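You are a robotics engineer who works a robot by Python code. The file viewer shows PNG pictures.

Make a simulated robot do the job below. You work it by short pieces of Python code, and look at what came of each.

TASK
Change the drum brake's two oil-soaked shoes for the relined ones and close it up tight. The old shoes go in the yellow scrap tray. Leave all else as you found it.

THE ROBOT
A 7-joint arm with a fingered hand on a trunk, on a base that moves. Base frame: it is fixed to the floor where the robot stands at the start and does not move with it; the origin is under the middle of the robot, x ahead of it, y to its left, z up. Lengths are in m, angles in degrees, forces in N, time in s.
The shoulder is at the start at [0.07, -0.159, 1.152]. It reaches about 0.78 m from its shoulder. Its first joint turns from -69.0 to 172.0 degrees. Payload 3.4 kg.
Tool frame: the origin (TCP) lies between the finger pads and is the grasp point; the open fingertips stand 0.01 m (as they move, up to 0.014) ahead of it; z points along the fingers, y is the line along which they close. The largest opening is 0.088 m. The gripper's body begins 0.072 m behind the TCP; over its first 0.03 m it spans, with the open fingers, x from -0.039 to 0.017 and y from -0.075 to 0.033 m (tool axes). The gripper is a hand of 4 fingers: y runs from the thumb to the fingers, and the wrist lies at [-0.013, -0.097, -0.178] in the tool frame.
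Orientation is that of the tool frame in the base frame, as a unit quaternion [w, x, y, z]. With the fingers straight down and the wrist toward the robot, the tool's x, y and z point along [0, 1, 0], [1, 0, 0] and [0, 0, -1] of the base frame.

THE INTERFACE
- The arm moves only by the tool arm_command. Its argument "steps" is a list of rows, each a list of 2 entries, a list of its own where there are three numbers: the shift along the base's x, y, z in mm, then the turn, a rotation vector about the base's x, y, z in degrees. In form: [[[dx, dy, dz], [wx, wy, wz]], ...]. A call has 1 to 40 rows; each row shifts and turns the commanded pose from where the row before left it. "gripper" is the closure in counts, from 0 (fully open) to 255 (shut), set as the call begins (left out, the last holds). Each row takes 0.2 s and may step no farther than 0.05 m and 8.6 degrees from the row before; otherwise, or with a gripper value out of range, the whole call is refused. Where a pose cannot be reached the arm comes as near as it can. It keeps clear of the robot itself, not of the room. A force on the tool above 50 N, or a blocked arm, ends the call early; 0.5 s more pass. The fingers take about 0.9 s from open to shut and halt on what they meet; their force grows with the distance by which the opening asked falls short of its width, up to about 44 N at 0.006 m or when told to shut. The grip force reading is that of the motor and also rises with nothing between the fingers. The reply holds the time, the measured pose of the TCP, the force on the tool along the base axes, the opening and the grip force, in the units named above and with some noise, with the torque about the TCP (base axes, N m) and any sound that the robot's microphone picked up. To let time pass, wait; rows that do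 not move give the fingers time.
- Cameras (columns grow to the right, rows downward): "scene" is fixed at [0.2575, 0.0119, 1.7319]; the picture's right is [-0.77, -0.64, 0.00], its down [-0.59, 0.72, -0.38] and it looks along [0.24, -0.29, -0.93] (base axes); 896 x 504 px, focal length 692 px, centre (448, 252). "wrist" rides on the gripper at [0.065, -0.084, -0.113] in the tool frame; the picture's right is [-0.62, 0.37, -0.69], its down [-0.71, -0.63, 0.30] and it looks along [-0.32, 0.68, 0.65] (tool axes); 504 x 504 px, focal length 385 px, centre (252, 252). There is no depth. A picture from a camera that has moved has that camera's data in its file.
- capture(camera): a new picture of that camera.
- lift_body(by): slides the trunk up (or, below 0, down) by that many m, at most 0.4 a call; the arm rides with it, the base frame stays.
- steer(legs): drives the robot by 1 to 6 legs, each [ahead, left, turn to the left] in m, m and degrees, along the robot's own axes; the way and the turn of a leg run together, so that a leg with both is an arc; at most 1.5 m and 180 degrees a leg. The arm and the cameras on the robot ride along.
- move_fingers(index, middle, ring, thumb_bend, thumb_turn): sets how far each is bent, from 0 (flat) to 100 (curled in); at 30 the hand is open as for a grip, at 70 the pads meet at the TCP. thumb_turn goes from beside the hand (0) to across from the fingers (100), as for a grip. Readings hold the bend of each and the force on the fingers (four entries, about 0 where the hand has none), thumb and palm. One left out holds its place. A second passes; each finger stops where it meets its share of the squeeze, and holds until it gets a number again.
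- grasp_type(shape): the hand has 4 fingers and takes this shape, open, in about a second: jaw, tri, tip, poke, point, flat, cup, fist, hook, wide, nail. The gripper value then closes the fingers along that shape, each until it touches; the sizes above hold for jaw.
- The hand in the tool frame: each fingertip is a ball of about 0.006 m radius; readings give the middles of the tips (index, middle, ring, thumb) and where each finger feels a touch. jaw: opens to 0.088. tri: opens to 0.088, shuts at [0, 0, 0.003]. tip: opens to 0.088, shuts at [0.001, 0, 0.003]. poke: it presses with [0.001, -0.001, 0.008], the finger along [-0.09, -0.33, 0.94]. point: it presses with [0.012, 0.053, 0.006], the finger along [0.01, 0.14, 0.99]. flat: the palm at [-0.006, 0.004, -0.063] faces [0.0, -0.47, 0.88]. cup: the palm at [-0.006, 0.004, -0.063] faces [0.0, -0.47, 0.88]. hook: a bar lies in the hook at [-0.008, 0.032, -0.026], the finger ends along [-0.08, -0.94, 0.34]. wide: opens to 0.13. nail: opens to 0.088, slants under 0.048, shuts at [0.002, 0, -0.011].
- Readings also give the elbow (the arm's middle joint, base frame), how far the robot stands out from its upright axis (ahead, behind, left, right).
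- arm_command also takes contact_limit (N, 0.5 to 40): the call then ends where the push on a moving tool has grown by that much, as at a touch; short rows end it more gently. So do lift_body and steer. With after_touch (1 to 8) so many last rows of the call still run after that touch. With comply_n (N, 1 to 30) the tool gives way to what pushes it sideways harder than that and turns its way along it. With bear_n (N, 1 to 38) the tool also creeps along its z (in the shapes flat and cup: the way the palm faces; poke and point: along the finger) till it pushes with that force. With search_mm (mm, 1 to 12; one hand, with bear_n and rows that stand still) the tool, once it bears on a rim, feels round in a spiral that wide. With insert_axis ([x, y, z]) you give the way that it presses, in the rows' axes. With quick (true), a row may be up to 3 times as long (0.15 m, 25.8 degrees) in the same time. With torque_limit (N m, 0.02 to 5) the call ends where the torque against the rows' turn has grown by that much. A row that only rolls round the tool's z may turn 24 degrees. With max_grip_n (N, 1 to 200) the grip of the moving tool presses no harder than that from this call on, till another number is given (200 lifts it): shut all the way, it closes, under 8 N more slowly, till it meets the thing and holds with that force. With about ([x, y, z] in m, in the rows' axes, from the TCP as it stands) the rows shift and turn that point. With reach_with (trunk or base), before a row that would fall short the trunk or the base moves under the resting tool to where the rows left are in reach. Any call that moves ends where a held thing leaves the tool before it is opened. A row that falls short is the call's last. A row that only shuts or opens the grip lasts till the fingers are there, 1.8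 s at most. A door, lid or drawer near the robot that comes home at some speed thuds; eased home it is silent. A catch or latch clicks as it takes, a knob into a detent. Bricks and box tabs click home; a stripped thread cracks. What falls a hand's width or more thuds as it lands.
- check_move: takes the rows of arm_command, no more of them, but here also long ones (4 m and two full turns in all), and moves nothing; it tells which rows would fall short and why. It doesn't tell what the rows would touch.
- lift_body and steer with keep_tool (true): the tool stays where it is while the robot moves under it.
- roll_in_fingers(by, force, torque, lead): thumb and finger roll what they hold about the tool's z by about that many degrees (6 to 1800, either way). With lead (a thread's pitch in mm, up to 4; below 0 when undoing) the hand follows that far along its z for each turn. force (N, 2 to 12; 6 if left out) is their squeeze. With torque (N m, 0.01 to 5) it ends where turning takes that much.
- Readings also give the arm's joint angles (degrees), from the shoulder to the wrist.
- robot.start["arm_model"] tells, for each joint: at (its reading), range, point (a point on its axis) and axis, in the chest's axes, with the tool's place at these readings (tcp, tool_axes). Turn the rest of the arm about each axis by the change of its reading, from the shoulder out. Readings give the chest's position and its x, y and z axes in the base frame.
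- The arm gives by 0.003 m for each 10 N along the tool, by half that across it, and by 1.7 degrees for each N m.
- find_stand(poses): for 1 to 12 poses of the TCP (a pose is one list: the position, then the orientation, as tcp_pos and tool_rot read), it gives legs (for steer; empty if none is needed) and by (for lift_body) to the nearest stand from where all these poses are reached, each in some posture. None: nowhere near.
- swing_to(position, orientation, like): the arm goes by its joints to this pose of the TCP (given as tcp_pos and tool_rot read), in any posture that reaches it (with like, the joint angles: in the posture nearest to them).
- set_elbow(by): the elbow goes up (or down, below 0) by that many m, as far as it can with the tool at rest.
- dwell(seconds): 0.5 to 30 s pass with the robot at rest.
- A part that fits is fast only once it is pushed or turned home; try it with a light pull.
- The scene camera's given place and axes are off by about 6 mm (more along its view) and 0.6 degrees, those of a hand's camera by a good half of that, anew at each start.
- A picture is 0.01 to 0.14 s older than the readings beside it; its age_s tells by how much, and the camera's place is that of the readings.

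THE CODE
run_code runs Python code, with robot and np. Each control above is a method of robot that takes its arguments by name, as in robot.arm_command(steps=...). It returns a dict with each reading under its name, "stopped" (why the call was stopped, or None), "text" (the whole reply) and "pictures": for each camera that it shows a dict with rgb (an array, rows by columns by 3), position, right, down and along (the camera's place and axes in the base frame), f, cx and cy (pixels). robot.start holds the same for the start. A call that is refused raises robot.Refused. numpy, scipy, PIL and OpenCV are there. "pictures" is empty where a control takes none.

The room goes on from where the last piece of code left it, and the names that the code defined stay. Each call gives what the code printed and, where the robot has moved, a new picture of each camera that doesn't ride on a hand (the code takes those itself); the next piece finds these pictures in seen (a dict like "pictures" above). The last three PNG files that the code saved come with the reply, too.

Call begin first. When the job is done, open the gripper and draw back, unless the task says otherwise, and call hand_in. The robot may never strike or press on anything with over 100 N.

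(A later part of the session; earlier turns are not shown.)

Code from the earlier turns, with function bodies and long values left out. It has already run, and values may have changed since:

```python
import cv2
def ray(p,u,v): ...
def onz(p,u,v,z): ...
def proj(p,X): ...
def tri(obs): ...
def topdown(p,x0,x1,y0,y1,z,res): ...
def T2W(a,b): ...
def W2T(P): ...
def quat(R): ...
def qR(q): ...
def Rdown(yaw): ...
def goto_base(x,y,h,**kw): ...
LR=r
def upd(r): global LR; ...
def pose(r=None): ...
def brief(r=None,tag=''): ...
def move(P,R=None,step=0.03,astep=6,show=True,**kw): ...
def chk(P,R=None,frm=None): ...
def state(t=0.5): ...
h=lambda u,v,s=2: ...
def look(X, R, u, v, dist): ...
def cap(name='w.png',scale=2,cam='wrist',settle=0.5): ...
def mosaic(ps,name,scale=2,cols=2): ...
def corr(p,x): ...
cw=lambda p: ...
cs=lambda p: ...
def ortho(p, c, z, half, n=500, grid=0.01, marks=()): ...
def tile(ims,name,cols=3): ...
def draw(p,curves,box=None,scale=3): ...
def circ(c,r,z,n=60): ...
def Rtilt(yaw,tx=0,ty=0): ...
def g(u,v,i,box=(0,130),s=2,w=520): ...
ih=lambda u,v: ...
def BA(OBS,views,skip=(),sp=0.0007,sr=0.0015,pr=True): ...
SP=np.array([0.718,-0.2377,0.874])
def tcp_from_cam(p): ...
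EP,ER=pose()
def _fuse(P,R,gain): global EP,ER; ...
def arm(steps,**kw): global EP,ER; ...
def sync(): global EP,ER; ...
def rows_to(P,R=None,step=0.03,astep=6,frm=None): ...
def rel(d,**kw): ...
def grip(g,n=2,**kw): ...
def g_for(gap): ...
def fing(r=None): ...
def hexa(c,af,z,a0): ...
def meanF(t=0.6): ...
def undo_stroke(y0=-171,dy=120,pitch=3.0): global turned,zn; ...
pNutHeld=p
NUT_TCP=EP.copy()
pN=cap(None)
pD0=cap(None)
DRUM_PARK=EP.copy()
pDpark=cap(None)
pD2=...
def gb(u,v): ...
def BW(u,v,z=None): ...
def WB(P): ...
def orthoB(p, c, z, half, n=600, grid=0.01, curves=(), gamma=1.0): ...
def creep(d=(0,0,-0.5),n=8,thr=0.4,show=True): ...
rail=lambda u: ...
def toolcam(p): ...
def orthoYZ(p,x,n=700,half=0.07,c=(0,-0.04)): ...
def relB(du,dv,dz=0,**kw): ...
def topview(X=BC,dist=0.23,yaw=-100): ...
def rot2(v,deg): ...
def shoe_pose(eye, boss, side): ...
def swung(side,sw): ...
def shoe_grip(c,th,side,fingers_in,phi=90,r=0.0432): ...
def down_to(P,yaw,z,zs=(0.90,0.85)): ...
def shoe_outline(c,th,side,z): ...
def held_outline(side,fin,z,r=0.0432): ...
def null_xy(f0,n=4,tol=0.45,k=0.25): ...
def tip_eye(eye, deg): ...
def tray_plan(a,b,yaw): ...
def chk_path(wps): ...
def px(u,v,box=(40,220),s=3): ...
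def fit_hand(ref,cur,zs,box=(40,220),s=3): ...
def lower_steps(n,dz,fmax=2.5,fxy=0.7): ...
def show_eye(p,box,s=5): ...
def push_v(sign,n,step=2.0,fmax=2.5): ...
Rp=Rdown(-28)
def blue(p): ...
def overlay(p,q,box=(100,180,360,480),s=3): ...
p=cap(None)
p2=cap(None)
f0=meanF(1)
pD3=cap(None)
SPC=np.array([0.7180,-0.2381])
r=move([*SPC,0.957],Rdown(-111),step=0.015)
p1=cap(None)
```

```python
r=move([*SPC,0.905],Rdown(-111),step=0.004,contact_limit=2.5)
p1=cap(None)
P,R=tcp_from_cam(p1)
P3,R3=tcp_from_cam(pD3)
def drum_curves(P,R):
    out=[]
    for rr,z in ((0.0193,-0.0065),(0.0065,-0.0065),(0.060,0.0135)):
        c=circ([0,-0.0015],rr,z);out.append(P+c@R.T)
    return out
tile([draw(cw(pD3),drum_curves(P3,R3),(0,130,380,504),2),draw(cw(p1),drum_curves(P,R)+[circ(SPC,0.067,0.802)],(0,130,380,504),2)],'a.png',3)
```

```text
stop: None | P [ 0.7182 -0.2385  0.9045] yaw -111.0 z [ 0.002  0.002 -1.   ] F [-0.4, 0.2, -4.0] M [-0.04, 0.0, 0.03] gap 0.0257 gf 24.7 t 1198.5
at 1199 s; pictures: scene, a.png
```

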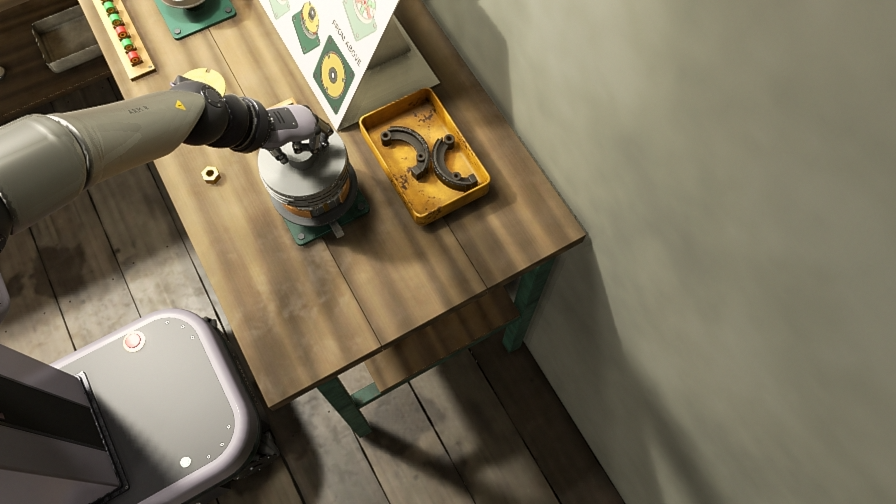

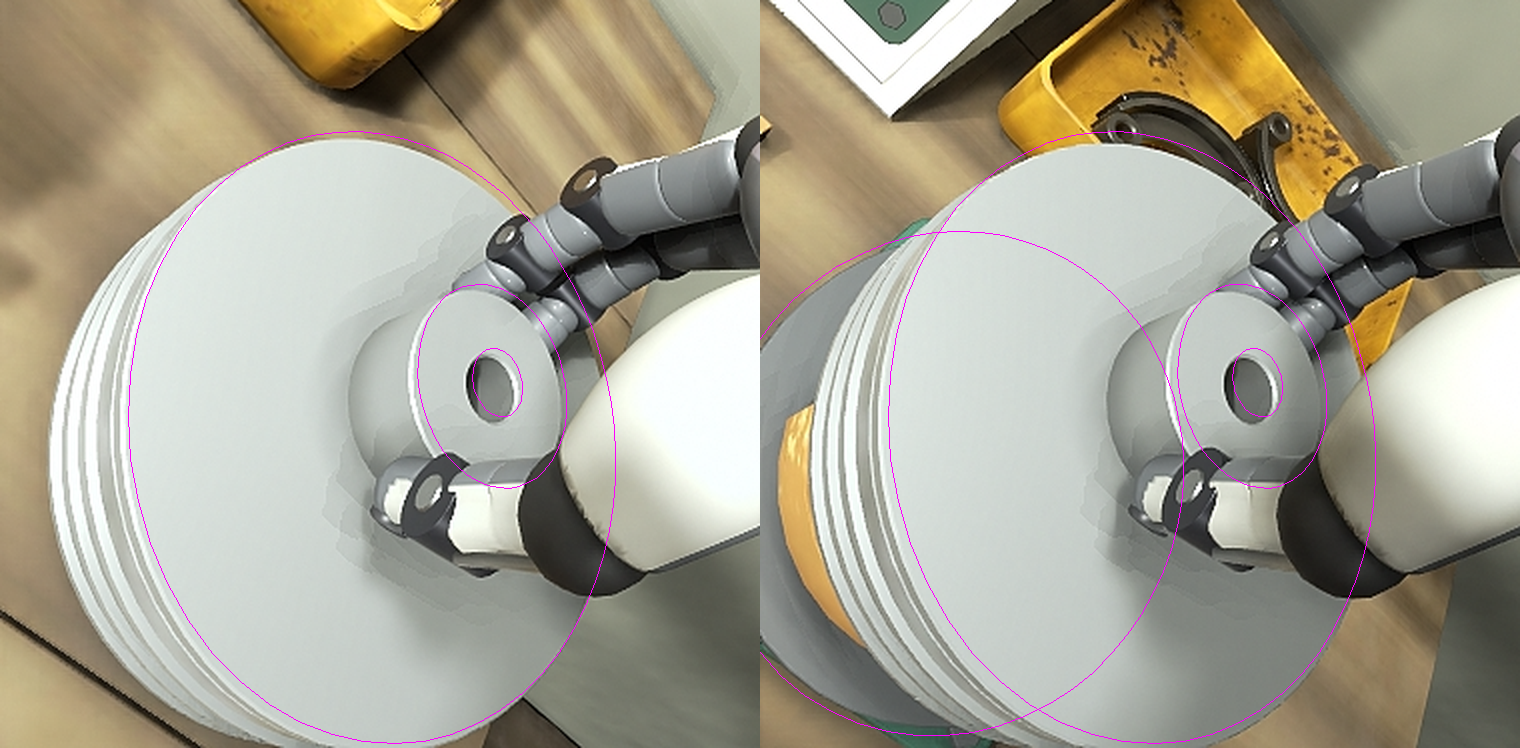

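```python
r=relB(0,-1.5,-7,step=0.002)
f0=meanF(1.5)
st=lower_steps(14,1.6,fmax=2.5,fxy=0.9)
p1=cap(None)
tile([draw(cw(p1),[],(0,130,380,504),2)],'a.png',3)
```

```text
stop: None | P [ 0.7188 -0.2408  0.8977] yaw -111.0 z [ 0.004  0.001 -1.   ] F [0.6, 0.1, -4.3] M [0.0, 0.01, 0.0] gap 0.024 gf 24.9 t 1200.3 
0.8960 [-0.48 -0.27 -0.04] [15.9, 11.5, 0.0, 0.0, 24.7, 0.0]
0.8942 [-0.21 -0.29  0.02] [15.7, 12.8, 0.1, 0.0, 25.6, 0.0]
0.8928 [-0.09 -0.01  0.19] [12.4, 9.8, 0.0, 0.1, 23.9, 0.0]
0.8912 [-0.12 -0.23 -0.03] [15.6, 11.3, 0.1, 0.1, 23.9, 0.1]
0.8894 [-0.11  0.02  0.01] [14.3, 12.1, 0.0, 0.1, 24.0, 0.0]
0.8878 [ 0.04 -0.59  0.06] [14.5, 14.0, 0.0, 0.1, 24.0, 0.1]
0.8866 [-0.25  0.18 -0.12] [15.3, 11.7, 0.0, 0.0, 23.2, 0.1]
0.8853 [-0.19  0.18 -0.07] [15.2, 11.7, 0.0, 0.1, 23.4, 0.0]
0.8835 [-0.41  0.32  0.18] [14.5, 12.5, 0.1, 0.0, 23.8, 0.1]
0.8817 [-0.58  0.04 -0.14] [14.5, 12.5, 0.0, 0.0, 23.7, 0.0]
0.8801 [-0.37  0.   -0.07] [14.3, 12.5, 0.0, 0.0, 23.7, 0.0]
0.8783 [-0.45 -0.16 -0.18] [14.2, 12.3, 0.0, 0.1, 23.8, 0.0]
0.8769 [-0.05  0.01 -0.08] [13.6, 11.5, 0.1, 0.1, 24.1, 0.0]
0.8754 [0.13 0.2  0.46] [13.7, 11.7, 0.0, 0.1, 24.6, 0.1]
at 1222 s; pictures: scene, a.png
```

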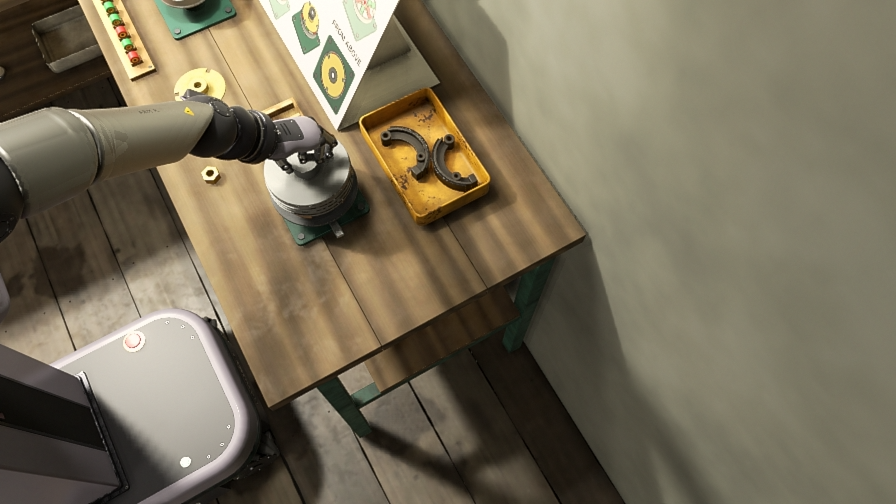

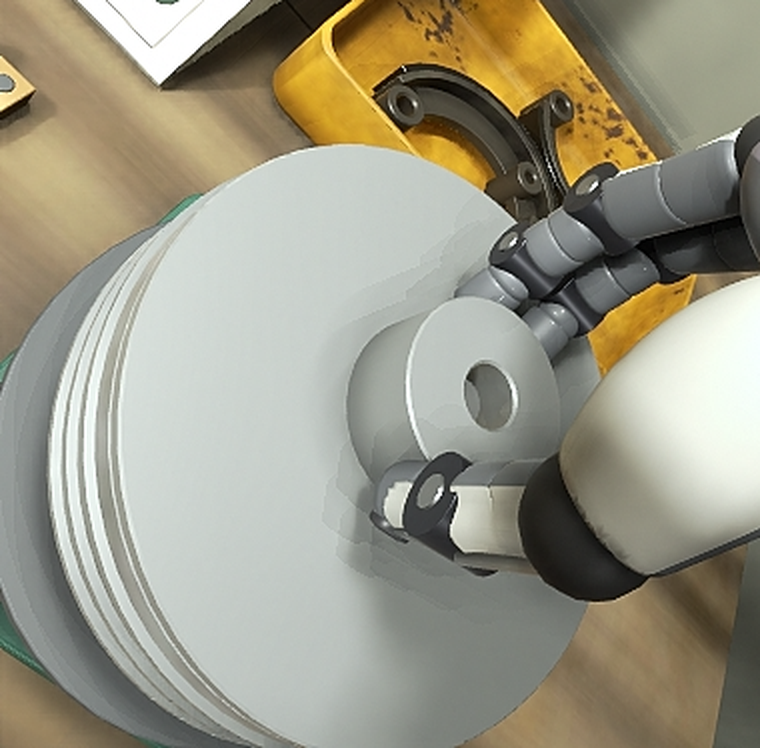

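```python
st=lower_steps(17,1.5,fmax=4.0,fxy=1.0)
p1=cap(None)
tile([draw(cw(q),[],(0,130,380,504),2) for q in (pD0,p1)],'a.png',3)
```

```text
0.8743 [ 1.61 -0.74  0.46] [12.8, 12.5, 0.1, 0.0, 23.8, 0.1]
   null [ 0.45 -0.46  0.31]
   null [-0.41 -0.22 -0.12]
0.8733 [-0.15 -0.04  0.04] [15.2, 11.8, 0.1, 0.0, 23.5, 0.0]
0.8714 [-0.01  0.02  0.11] [13.9, 12.0, 0.0, 0.1, 25.0, 0.1]
0.8695 [-0.33 -0.18 -0.23] [14.8, 10.5, 0.0, 0.0, 24.1, 0.1]
0.8681 [-0.22  0.52  0.26] [14.7, 10.5, 0.1, 0.0, 24.3, 0.0]
0.8665 [-0.68 -0.36  0.05] [14.2, 11.5, 0.0, 0.0, 24.4, 0.1]
0.8652 [ 0.04  0.16 -0.19] [14.2, 11.4, 0.0, 0.1, 24.5, 0.0]
0.8635 [-0.26  0.28  0.22] [14.2, 11.6, 0.0, 0.0, 24.5, 0.0]
0.8614 [-0.83 -0.17 -0.12] [16.4, 11.3, 0.0, 0.0, 23.7, 0.0]
0.8597 [-0.14 -0.17  0.05] [15.1, 14.0, 0.0, 0.0, 24.4, 0.0]
0.8583 [-0.09 -0.12 -0.16] [14.9, 13.9, 0.0, 0.1, 24.8, 0.0]
0.8568 [ 0.37  0.12 -0.11] [15.0, 13.7, 0.1, 0.1, 25.0, 0.0]
0.8557 [ 0.98 -1.35  3.39] [16.0, 14.1, 0.0, 0.0, 24.7, 0.0]
   null [ 1.1  -1.98  4.3 ]
   null [-0.41 -0.23  2.91]
0.8550 [-1.1   0.03  6.7 ] [13.6, 12.1, 0.0, 0.0, 24.8, 0.1]
   null [-0.69 -0.65  6.72]
   null [0.26 0.3  5.45]
at 1249 s; pictures: scene, a.png
```

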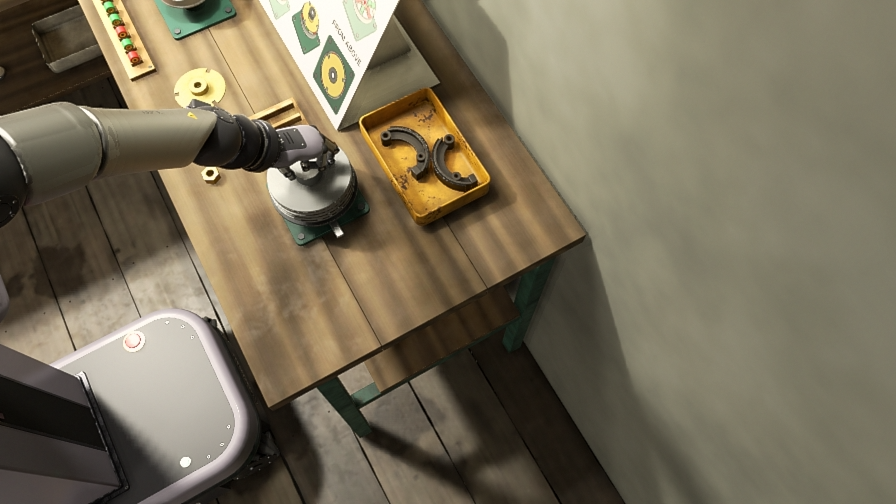

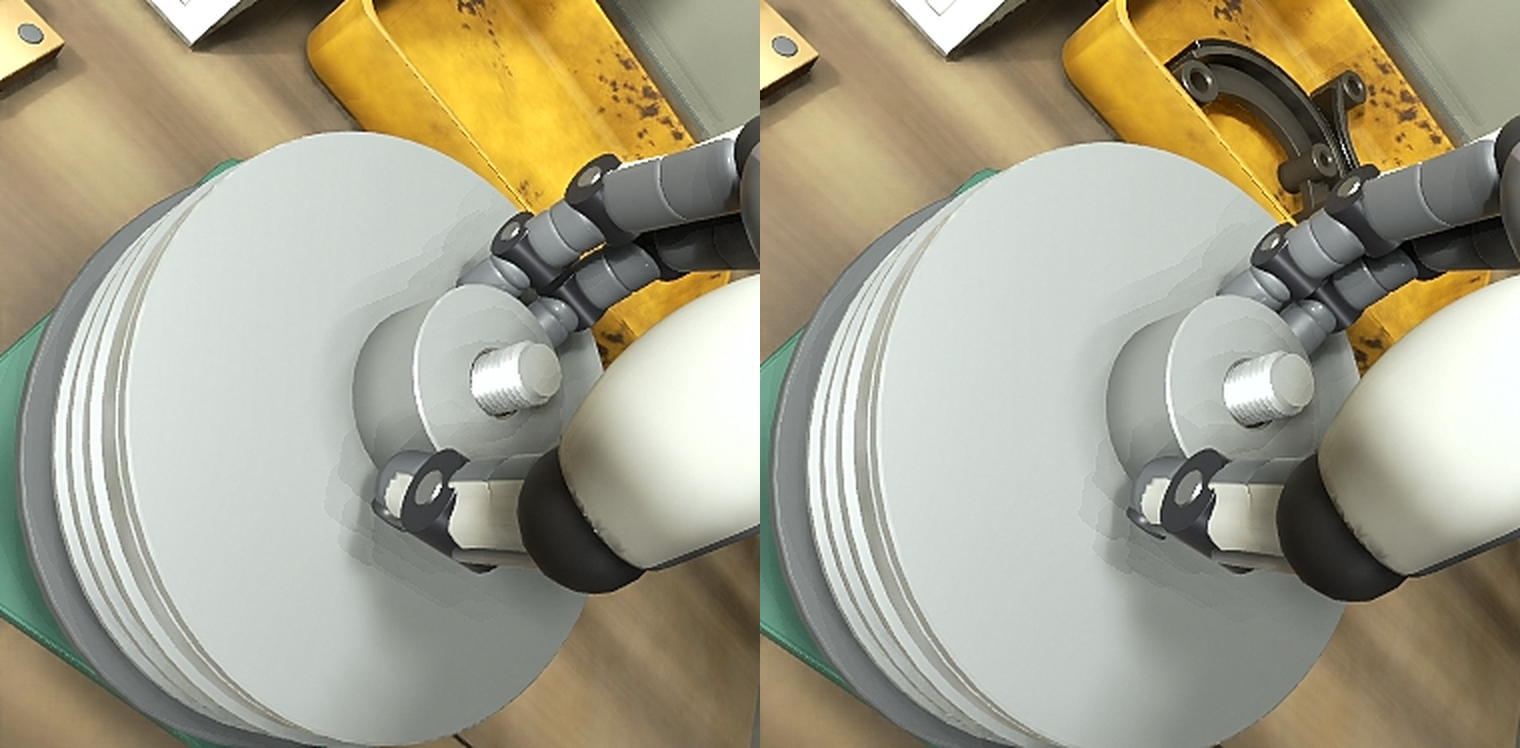

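```python
r=arm([[[0,0,0.7],[0,0,0]]])
r=grip(g_for(0.060))
r=rel([0,0,20],step=0.004,contact_limit=3);r=rel([0,0,50],step=0.012)
r=upd(robot.lift_body(by=0.10,keep_tool=True));sync()
r=move([*NUT_TCP[:2],0.92],Rdown(-111))
r=upd(robot.grasp_type(shape='tip'));r=grip(g_for(0.042),max_grip_n=200)
r=move([*NUT_TCP[:2],0.8027],Rdown(-111),step=0.012,contact_limit=3);print(r['joint angles'],r['elbow'])
p1=cap(None)
r=move([*NUT_TCP[:2],0.7728],Rdown(-111),step=0.002,contact_limit=2.5);fing()
p2=cap(None)
tile([draw(q,[],(120,240,320,420),3) for q in (pN,p1,p2)],'a.png',3)
```

```text
stop: None | P [ 0.7188 -0.2408  0.873 ] yaw -111.0 z [ 0.002 -0.    -1.   ] F [-0.4, -0.9, -0.5] M [0.02, -0.01, 0.03] gap 0.0592 gf 0.1 t 1253.6 
 stop: None | P [ 0.7173 -0.2419  0.9224] yaw -111.0 z [ 0.002 -0.    -1.   ] F [0.7, 0.5, -0.8] M [0.0, 0.03, 0.05] gap 0.0592 gf 0.1 t 1255.9 
 stop: None | P [ 0.8723 -0.1607  0.9193] yaw -111.1 z [-0.006  0.001 -1.   ] F [-0.6, 0.2, 0.5] M [0.01, -0.02, 0.01] gap 0.0592 gf 0.0 t 1259.8 
 stop: None | P [ 0.8729 -0.1615  0.8049] yaw -111.1 z [-0.006  0.003 -1.   ] F [-0.4, 0.1, 0.2] M [-0.04, -0.01, 0.0] gap 0.0412 gf 0.0 t 1267.9 
[111.2, -11.2, 42.4, 109.5, -124.3, -57.2, 137.9] [0.7238, -0.0252, 1.2204]
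 stop: None | P [ 0.8728 -0.1614  0.7748] yaw -110.9 z [-0.001 -0.004 -1.   ] F [-0.5, -0.5, 1.3] M [0.03, -0.03, 0.01] gap 0.0412 gf 0.1 t 1272.0 
   gap 0.0412 gf 0.1 ff [0.0, 0.0, 0.1, 0.0, 0.0, 0.1] tips [[0.0, 0.0264, 0.0026], [-0.0072, -0.0028, -0.0393], [-0.0211, -0.006, -0.0461], [-0.0001, -0.0281, 0.0033]] touch None
at 1272 s; pictures: scene, a.png
```

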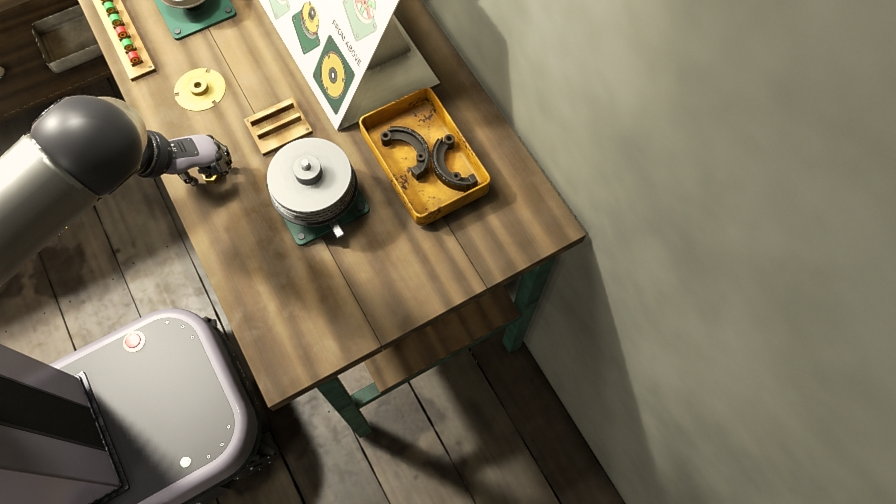

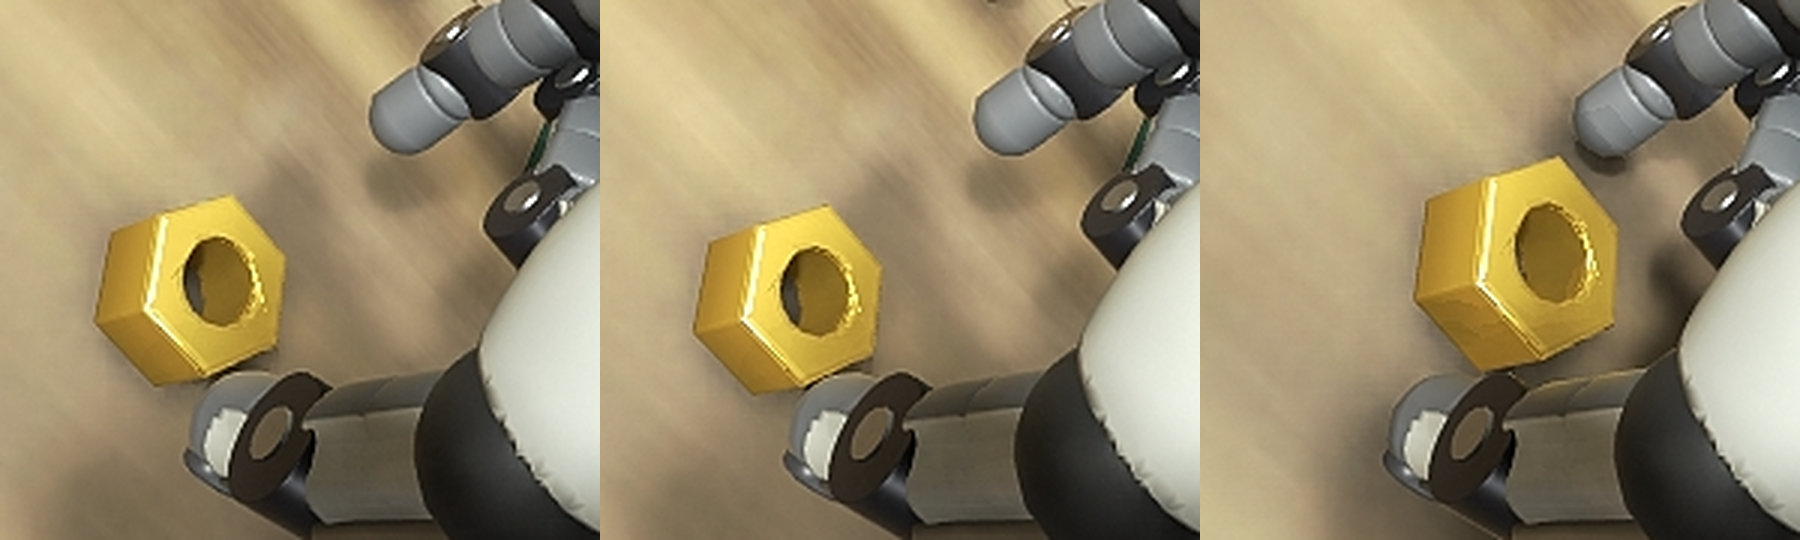

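```python
d=ER@np.array([-0.8,-0.5,0.8]);r=arm([[[float(x) for x in d],[0,0,0]]])
r=grip(255,n=4,max_grip_n=10);r=state(1);fing()
p1=cap(None)
r=rel([0,0,8],step=0.002);r=rel([0,0,60],step=0.012)
p2=cap(None);fing()
tile([draw(q,[],(120,240,320,420),3) for q in (pNutHeld,p1,p2)],'a.png',3)
```

```text
gap 0.0195 gf 9.9 ff [9.7, 0.0, 0.1, 0.0, 9.7, 0.1] tips [[0.0, 0.015, 0.0033], [-0.0067, -0.0023, -0.049], [-0.0213, -0.0043, -0.0547], [-0.0006, -0.0165, 0.0022]] touch [[-0.0001, 0.0112, 0.0029], None, None, [0.0001, -0.013, 0.0018]]
 stop: None | P [ 0.873  -0.1607  0.7817] yaw -110.9 z [-0.001 -0.004 -1.   ] F [0.7, 0.0, -0.4] M [0.02, 0.01, -0.01] gap 0.0195 gf 10.3 t 1279.1 
 stop: None | P [ 0.8722 -0.1606  0.8412] yaw -110.9 z [-0.001 -0.004 -1.   ] F [-0.3, -0.2, 0.2] M [-0.01, -0.04, 0.02] gap 0.0195 gf 9.6 t 1280.6 
   gap 0.0195 gf 10.3 ff [9.7, 0.1, 0.1, 0.0, 9.7, 0.0] tips [[0.0, 0.015, 0.0033], [-0.0067, -0.0023, -0.049], [-0.0213, -0.0043, -0.0547], [-0.0006, -0.0165, 0.0022]] touch [[-0.0001, 0.0115, 0.0027], None, None, [-0.0007, -0.0126, 0.0019]]
at 1281 s; pictures: scene, a.png
```

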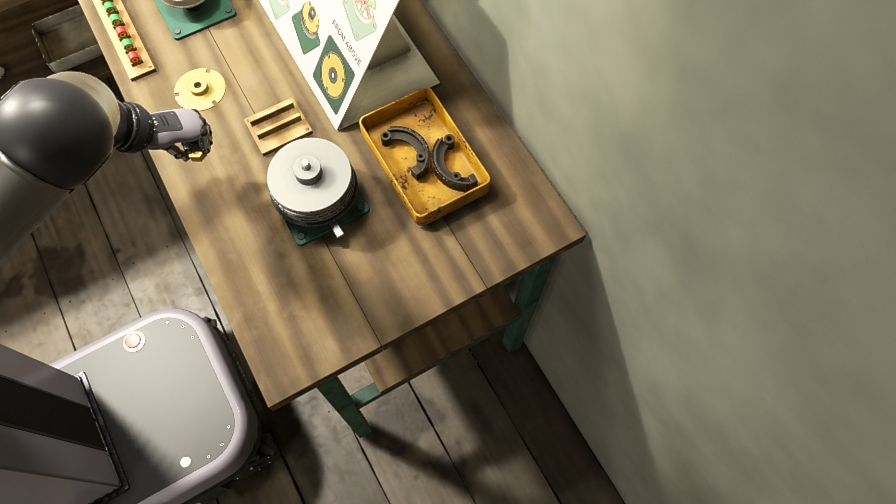

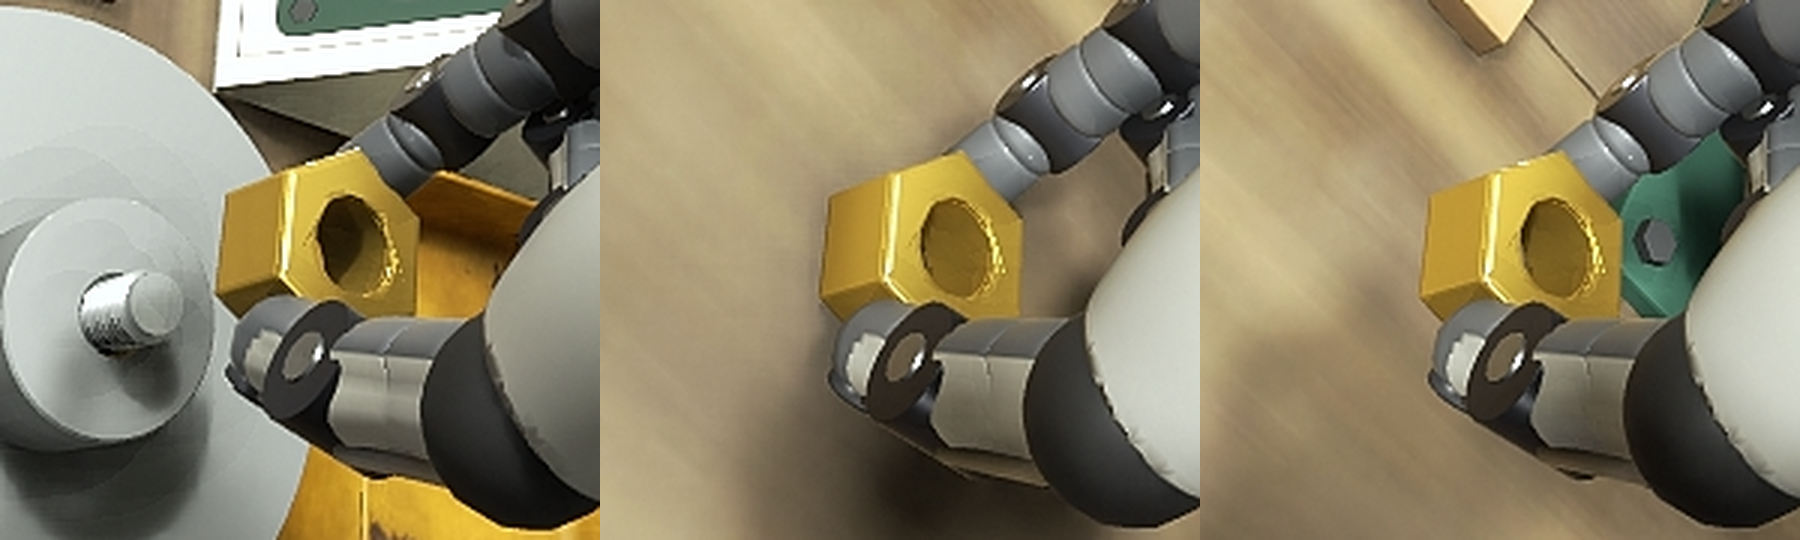

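```python
r=rel([0,0,80],step=0.015)
r=move([0.7182,-0.2382,0.9197],Rdown(-51),step=0.02);print(r['joint angles'],r['elbow'])
r=move([0.7182,-0.2382,0.9197],Rdown(-51))
p1=cap(None)
tile([draw(q,[],(120,280,220,380),6) for q in (pNutHeld,p1)],'a.png',3)
print(tcp_from_cam(pNutHeld)[0],pNutHeld['P'],tcp_from_cam(p1)[0],p1['P'])
```

```text
stop: None | P [ 0.8727 -0.1601  0.9214] yaw -110.9 z [-0.001 -0.004 -1.   ] F [0.6, -0.8, -0.6] M [0.01, -0.01, -0.01] gap 0.0195 gf 9.4 t 1282.8 
 stop: None | P [ 0.7188 -0.2393  0.9191] yaw -51.2 z [-0.002  0.006 -1.   ] F [-0.8, 0.4, -1.0] M [0.0, 0.0, -0.01] gap 0.0196 gf 10.0 t 1285.3 
[133.0, -4.8, 5.1, 94.8, -114.1, 30.9, 71.1] [0.6952, 0.024, 1.3102]
 stop: None | P [ 0.7181 -0.2385  0.9203] yaw -51.1 z [ 0.004  0.001 -1.   ] F [0.0, 0.7, -0.3] M [0.02, -0.01, -0.01] gap 0.0196 gf 9.8 t 1285.9 
[ 0.7174 -0.2376  0.919 ] [ 0.7179 -0.2381  0.9197] [ 0.7177 -0.2387  0.9185] [ 0.7183 -0.2385  0.9203]
at 1286 s; pictures: scene, a.png
```

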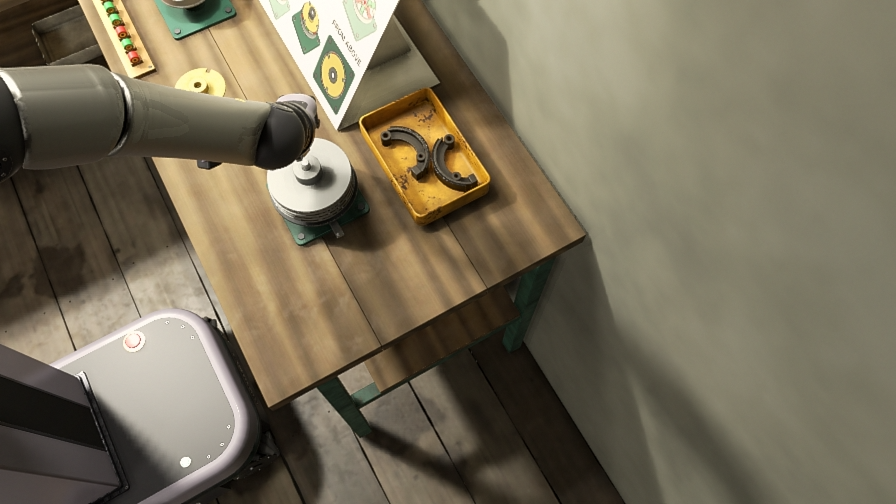

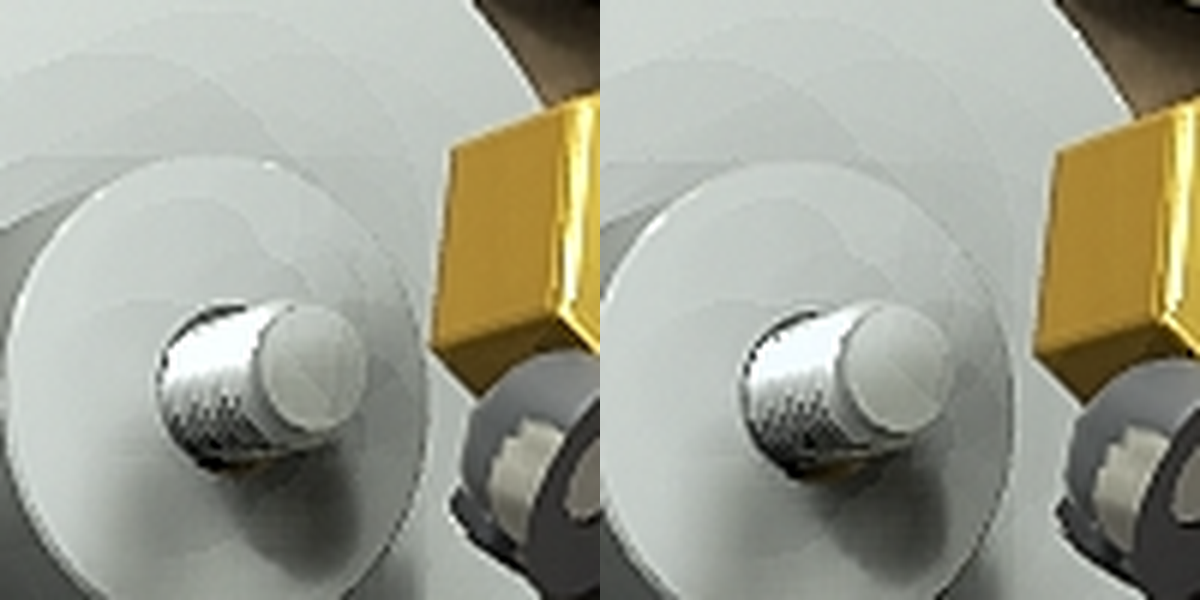

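```python
d=ER@np.array([0.6,-0.4,0]);r=arm([[[float(x) for x in d],[0,0,0]]])
r=rel([0,0,-32],step=0.004,contact_limit=2)
f0=meanF(1.5)
st=lower_steps(14,0.9,fmax=2.0,fxy=0.8);fing()
p1=cap(None)
tile([draw(q,[],(140,240,300,400),4) for q in (p1,)],'a.png',3)
```

```text
stop: None | P [ 0.7187 -0.2382  0.8866] yaw -51.1 z [ 0.004  0.001 -1.   ] F [-0.3, 1.3, -1.7] M [-0.04, 0.01, -0.03] gap 0.0196 gf 10.2 t 1289.1 
0.8862 [-0.02  0.05  0.19] [9.5, 0.0, 0.0, 0.0, 9.6, 0.0]
0.8853 [ 0.38 -0.06 -0.13] [9.6, 0.0, 0.1, 0.0, 9.7, 0.0]
0.8843 [0.35 0.09 0.02] [9.5, 0.0, 0.1, 0.0, 9.5, 0.0]
0.8831 [ 0.9  -0.31  1.7 ] [10.0, 0.0, 0.0, 0.1, 9.2, 0.1]
   null [ 0.46 -0.63  1.39]
   null [ 0.37 -0.71  1.34]
0.8816 [-0.04  0.09  0.02] [9.6, 0.0, 0.0, 0.0, 9.5, 0.1]
0.8807 [-0.14  0.18  0.29] [9.6, 0.0, 0.1, 0.0, 9.5, 0.0]
0.8796 [ 0.33 -0.42 -0.27] [9.9, 0.1, 0.0, 0.0, 9.4, 0.0]
0.8790 [ 0.08 -2.37  0.23] [10.6, 0.1, 0.1, 0.2, 8.4, 0.0]
   null [ 0.32 -2.49 -0.15]
   null [-0.9  -2.24  0.42]
0.8789 [-0.51 -0.54 -0.11] [9.3, 0.1, 0.0, 0.1, 9.1, 0.0]
0.8784 [-0.38 -0.57  3.43] [9.9, 0.0, 0.0, 0.0, 9.4, 0.0]
   gap 0.0199 gf 10.3 ff [9.9, 0.0, 0.0, 0.0, 9.4, 0.0] tips [[0.0, 0.015, 0.0033], [-0.0067, -0.0023, -0.049], [-0.0213, -0.0043, -0.0547], [-0.0003, -0.0156, 0.0017]] touch [[-0.0001, 0.0121, 0.0035], None, None, [-0.0002, -0.0125, 0.0016]]
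at 1308 s; pictures: scene, a.png
```

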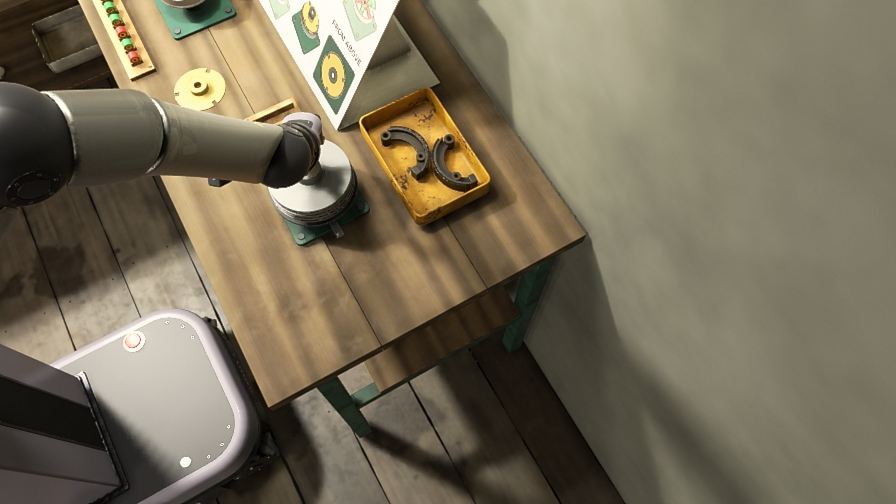

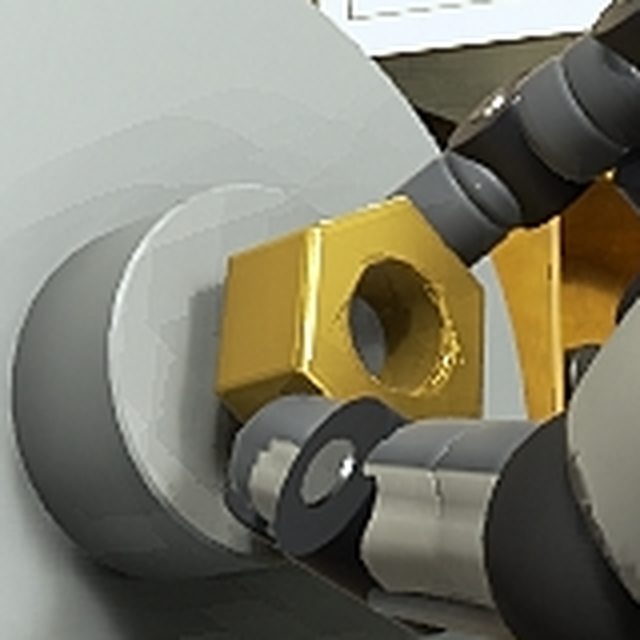

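```python
NC=EP[:2].copy();print(NC)
n=15
r=arm([[[0,0,-0.5/n],[0,0,-8.0]]]*n,torque_limit=0.15);brief();print(meanF()-f0);fing()
r=arm([[[0,0,1.1],[0,0,0]]]*2);print('pull',meanF()-f0)
r=arm([[[0,0,-1.5],[0,0,0]]]);print(meanF()-f0,EP)
p1=cap(None)
tile([draw(q,[],(140,240,300,400),4) for q in (p1,)],'a.png',3)
```

```text
[ 0.7184 -0.2389]
 stop: None | P [ 0.7182 -0.2388  0.8771] yaw -171.1 z [-0.     0.003 -1.   ] F [-1.2, -2.6, -0.3] M [-0.01, 0.01, 0.06] gap 0.02 gf 9.9 t 1311.8 
[-1.7  -2.1  -0.51]
   gap 0.02 gf 10.0 ff [10.7, 0.0, 0.0, 0.1, 8.3, 0.0] tips [[0.0, 0.015, 0.0033], [-0.0075, -0.0019, -0.0502], [-0.0213, -0.0043, -0.0547], [-0.0003, -0.0156, 0.0017]] touch [[-0.0004, 0.012, 0.0035], None, None, [-0.0005, -0.0123, 0.0021]]
pull [-0.76 -0.54 -3.53]
[-1.05 -0.35 -3.45] [ 0.7182 -0.2389  0.8775]
at 1315 s; pictures: scene, a.png
```

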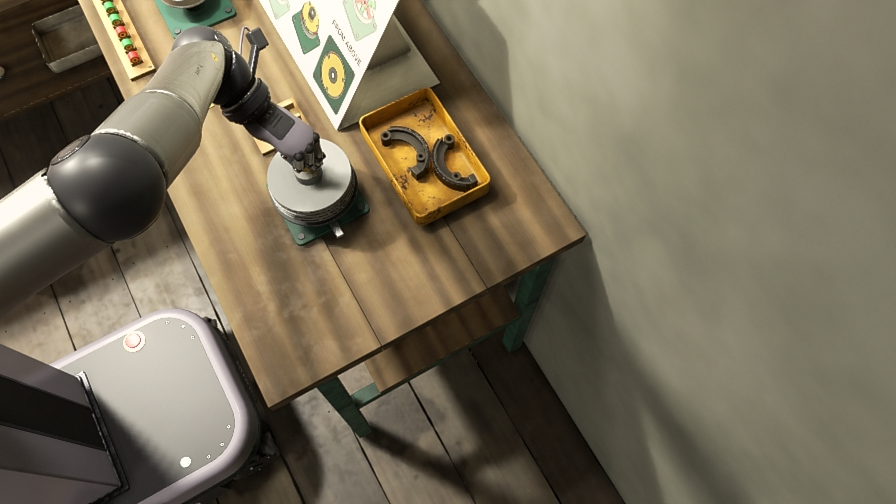

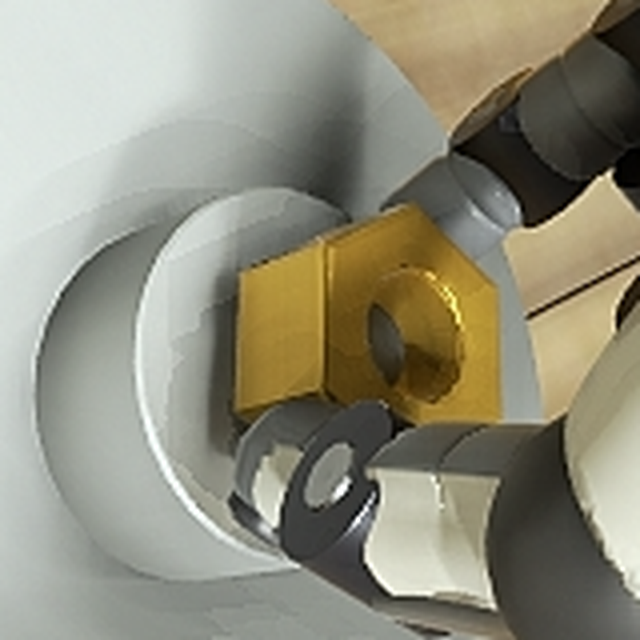

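```python
NC=np.array([0.7179,-0.2387]);zn=0.8780;tight=120
def do_stroke(y0=-51,dy=120,pitch=1.5,tl=0.15,gn=10):
    global zn,tight
    grip(g_for(0.040))
    r=move([NC[0],NC[1],zn],Rdown(y0),astep=8.5,show=False)
    f0=meanF()
    r=grip(255,max_grip_n=gn);f1=meanF()-f0;t=r.get('touch')
    n=int(dy/6)
    r=arm([[[0,0,-pitch*dy/360/n],[0,0,-dy/n]]]*n,torque_limit=tl)
    yaw=np.degrees(np.arctan2(ER[1,1],ER[0,1]));did=(y0-yaw)%360
    zn-=pitch*did/360/1000;tight+=did
    f2=meanF()-f0
    print('%.0f z %.4f'%(tight,zn),'gap',LR['finger_gap'],'f grip',f1,'turned',f2,LR['moment'],t,r['stopped'],r.get('sound'))
    return r['stopped']
ims=[]
for i in range(8):
    st=do_stroke()
    if i in(3,7) or st: ims.append(cap(None))
    if st: break
tile([draw(q,[],(140,240,300,400),4) for q in ims],'a.png',3)
```

```text
240 z 0.8775 gap 0.0171 f grip [ 1.58 -1.82 -0.15] turned [-3.42  0.32 -0.02] [0.01, 0.04, 0.05] [[0.0004, 0.0123, 0.0044], None, None, [0.0004, -0.0136, 0.0025]] None None
360 z 0.8770 gap 0.0203 f grip [ 0.25 -0.56  0.4 ] turned [-0.21  3.48 -0.05] [0.02, -0.02, 0.02] [[0.0, 0.0133, 0.0025], None, None, [-0.0005, -0.011, 0.0026]] None None
480 z 0.8765 gap 0.0192 f grip [-0.97  1.   -0.06] turned [ 0.92  3.9  -0.2 ] [0.02, 0.03, 0.04] [[0.0002, 0.0119, 0.0026], None, None, [-0.0002, -0.0119, 0.0024]] None None
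600 z 0.8760 gap 0.0173 f grip [ 1.4  -1.9  -0.73] turned [-1.93  4.31 -0.67] [0.01, 0.03, 0.06] [[0.0008, 0.0108, 0.0037], None, None, [0.0002, -0.0127, 0.0021]] None None
720 z 0.8755 gap 0.0167 f grip [ 0.    0.19 -0.44] turned [-2.78  4.81 -0.48] [-0.01, 0.03, 0.06] [[-0.0001, 0.0093, 0.0035], None, None, [-0.0002, -0.0148, 0.002]] None None
840 z 0.8750 gap 0.0198 f grip [ 0.26 -0.06 -0.62] turned [-1.08  4.36 -0.44] [0.02, 0.0, 0.06] [[0.0, 0.0106, 0.003], None, None, [0.0005, -0.0128, 0.0024]] None None
960 z 0.8745 gap 0.0171 f grip [ 0.81 -0.24 -0.13] turned [-3.43  3.68 -0.24] [0.02, 0.05, 0.04] [[0.0007, 0.0093, 0.0046], None, None, [0.0006, -0.0136, 0.002]] None None
1080 z 0.8740 gap 0.0184 f grip [ 0.51  0.18 -0.17] turned [-2.05  3.3  -0.26] [-0.01, 0.01, 0.01] [[0.0001, 0.0095, 0.0025], None, None, [0.0005, -0.0139, 0.0026]] None None
at 1435 s; pictures: scene, a.png
```

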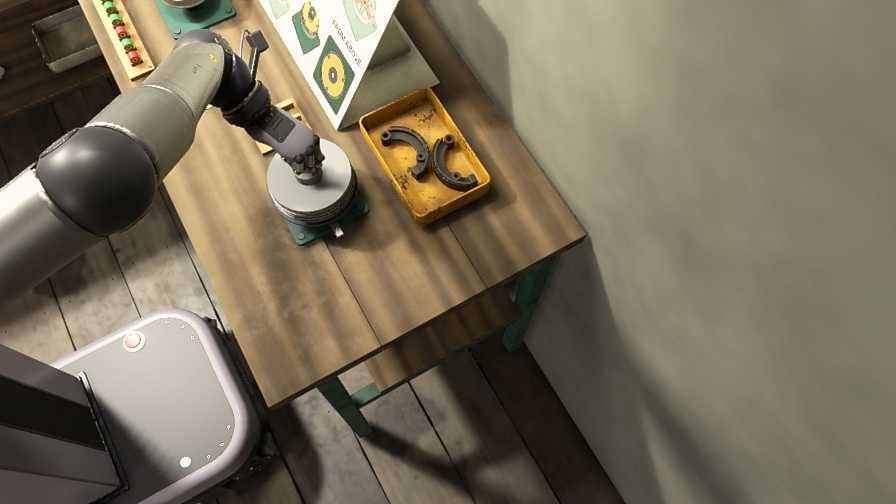

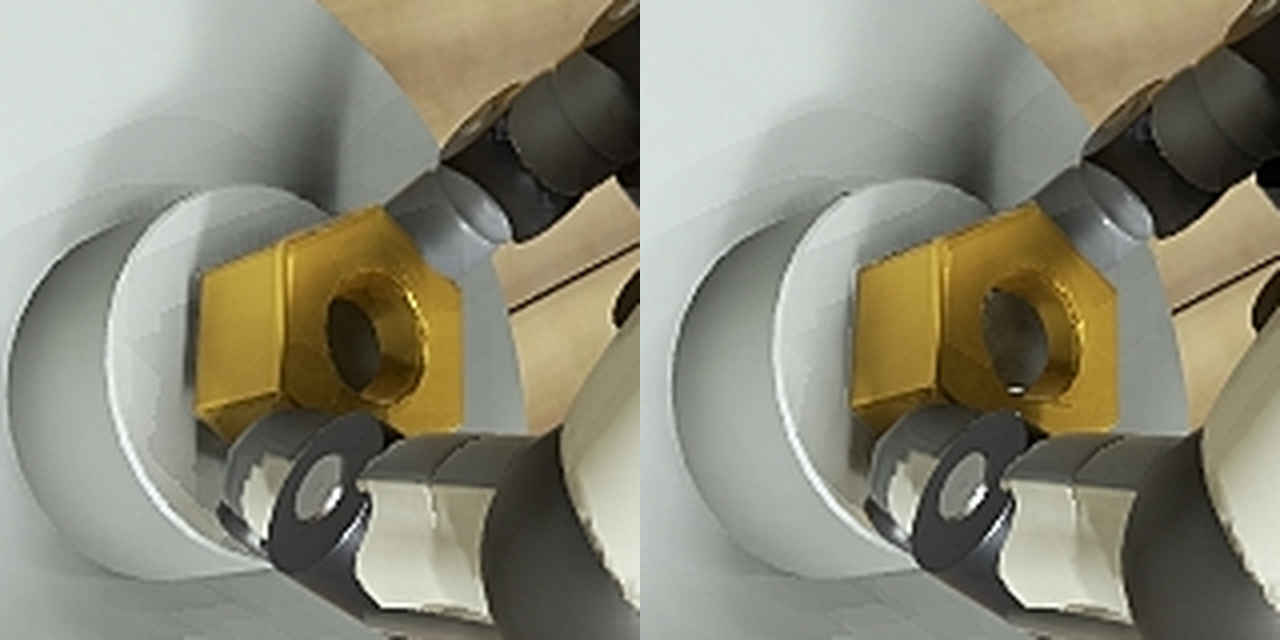

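```python
NC=np.array([0.7177,-0.2383])
for i in range(6):
    zn=max(zn,0.8733)
    st=do_stroke(gn=12)
    if st: break
brief();fing()
p=cap(None)
tile([draw(cw(p),[],(140,240,300,400),3),ortho(cw(p),SP,0.875,0.025,480,0.005)],'a.png',3)
```

```text
1200 z 0.8735 gap 0.0157 f grip [ 2.16 -1.28  0.58] turned [-2.93 -0.74  0.34] [0.03, 0.02, 0.04] [[0.0002, 0.0112, 0.0043], None, None, [-0.0004, -0.0136, 0.0018]] None None
1320 z 0.8730 gap 0.0161 f grip [ 0.62 -1.68  0.38] turned [-3.45 -0.96  0.14] [-0.04, 0.02, 0.0] [[0.0007, 0.0104, 0.0034], None, None, [0.0002, -0.0129, 0.0019]] None None
1440 z 0.8728 gap 0.0181 f grip [ 0.76 -1.69 -0.03] turned [-1.28  1.36  0.38] [0.04, -0.01, 0.01] [[0.0021, 0.0116, 0.004], None, None, [0.0003, -0.0121, 0.0017]] None None
1490 z 0.8731 gap 0.0189 f grip [ 0.46 -0.03 -0.07] turned [ 0.3  -0.36 -0.24] [0.0, 0.0, 0.15] [[-0.0005, 0.0109, 0.0022], None, None, [0.0, -0.0135, 0.0021]] stopped in row 9: the torque grew by the amount asked; the commanded pose is now the measured one None
 stop: None | P [ 0.7183 -0.2387  0.8723] yaw -100.4 z [ 0.004  0.002 -1.   ] F [-0.2, 0.6, 0.1] M [0.0, 0.0, 0.15] gap 0.0189 gf 12.1 t 1490.6 
   gap 0.0189 gf 12.1 ff [12.8, 0.0, 0.0, 0.0, 12.8, 0.1] tips [[-0.0002, 0.0145, 0.0034], [-0.0078, -0.002, -0.0486], [-0.0204, -0.0043, -0.0552], [-0.0012, -0.0168, 0.0012]] touch [[-0.0002, 0.011, 0.0027], None, None, [-0.0009, -0.0139, 0.0016]]
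at 1491 s; pictures: scene, a.png
```

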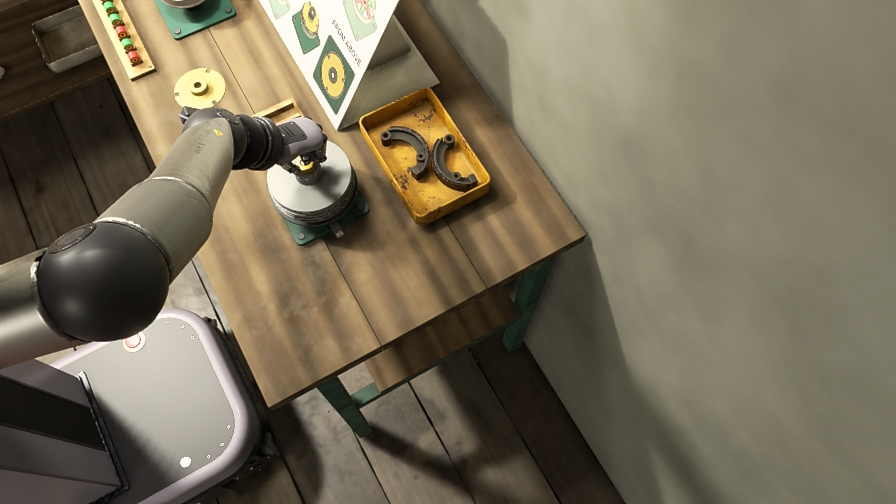

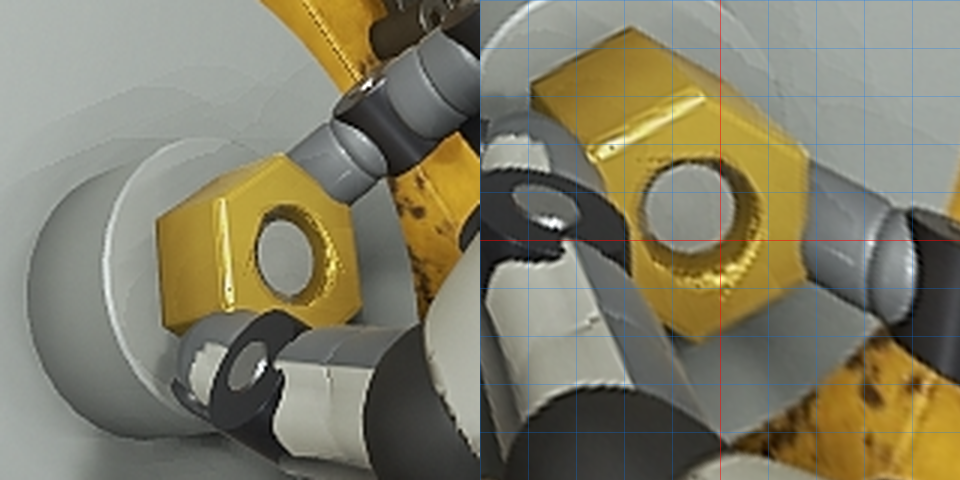

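```python
def nut_angle(p,z=0.8745):
    # orientation of the top face's edges, from the rectified picture
    im=np.array(ortho(cw(p),NC,z,0.02,400,0)).astype(np.float32)
    gr=cv2.GaussianBlur(im[...,0]+im[...,1]-2*im[...,2],(0,0),2)
    yel=(gr>60).astype(np.uint8)
    return im,yel
r=grip(g_for(0.040))
pn0=cap(None)
r=move([NC[0],NC[1],0.8728],Rdown(-90),astep=5)
m0=np.mean([state(0.5)['moment'] for i in range(4)],0);f0=meanF()
r=grip(255,n=4,max_grip_n=30);r=state(1.5);fing();print(meanF()-f0,m0)
def mz(k=3): return np.mean([state(0.5)['moment'][2] for i in range(k)])-m0[2]
log=[cap(None)];print(mz())
for i in range(10):
    r=arm([[[0,0,0],[0,0,-1.0]]]*3);t=mz()
    print('yaw %.1f'%np.degrees(np.arctan2(ER[1,1],ER[0,1])),'T %.3f'%t,LR['finger forces'],LR.get('touch'),r.get('sound'))
    log.append(cap(None,settle=0))
    if t>0.38: break
tile([ortho(cw(p),NC,0.8745,0.02,400,0.005) for p in [pn0]+log],'a.png',4)
```

```text
stop: None | P [ 0.718  -0.2396  0.8729] yaw -90.1 z [ 0. -0. -1.] F [0.1, 0.2, -0.3] M [0.0, 0.0, -0.03] gap 0.0393 gf 0.2 t 1494.7 
   gap 0.014 gf 30.3 ff [27.1, 0.0, 0.0, 0.0, 27.8, 0.0] tips [[0.0006, 0.0147, 0.0028], [-0.0073, -0.0018, -0.0492], [-0.021, -0.0045, -0.0551], [-0.0004, -0.0159, 0.0012]] touch [[0.0011, 0.0115, 0.0028], None, None, [-0.0004, -0.0126, 0.0019]]
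[ 0.46  0.47 -0.27] [ 0.   -0.01 -0.01]
0.026666666666666665
yaw -93.0 T 0.093 [27.8, 0.1, 0.1, 0.0, 29.6, 0.1] [[-0.0001, 0.0106, 0.003], None, None, [0.0, -0.0123, 0.002]] None
yaw -95.9 T 0.183 [27.7, 0.0, 0.1, 0.0, 30.4, 0.0] [[0.0001, 0.0115, 0.0026], None, None, [-0.0004, -0.013, 0.0029]] None
yaw -98.9 T 0.213 [27.7, 0.0, 0.0, 0.0, 30.5, 0.1] [[0.0004, 0.0111, 0.0034], None, None, [-0.0008, -0.0126, 0.0018]] None
yaw -101.8 T 0.227 [28.4, 0.0, 0.0, 0.1, 30.7, 0.1] [[-0.0001, 0.0105, 0.0041], None, None, [0.0003, -0.0131, 0.0025]] None
yaw -104.7 T 0.243 [28.1, 0.0, 0.1, 0.0, 31.2, 0.0] [[0.0001, 0.0113, 0.0023], None, None, [0.0007, -0.0123, 0.0028]] None
yaw -107.7 T 0.280 [28.3, 0.1, 0.0, 0.0, 31.5, 0.1] [[0.0, 0.0111, 0.0036], None, None, [0.0004, -0.0129, 0.0016]] None
yaw -110.6 T 0.300 [28.6, 0.0, 0.0, 0.0, 31.3, 0.1] [[-0.0003, 0.0103, 0.0027], None, None, [-0.0009, -0.013, 0.0016]] None
yaw -113.5 T 0.330 [29.2, 0.1, 0.0, 0.0, 31.7, 0.0] [[-0.0001, 0.011, 0.0036], None, None, [0.0004, -0.0118, 0.0019]] None
yaw -116.5 T 0.350 [29.4, 0.0, 0.0, 0.0, 31.8, 0.0] [[0.0001, 0.0113, 0.0027], None, None, [-0.0002, -0.013, 0.0016]] None
yaw -119.5 T 0.357 [29.0, 0.0, 0.1, 0.0, 31.7, 0.0] [[0.0002, 0.0108, 0.0027], None, None, [0.0009, -0.0124, 0.0026]] None
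at 1529 s; pictures: scene, a.png
```

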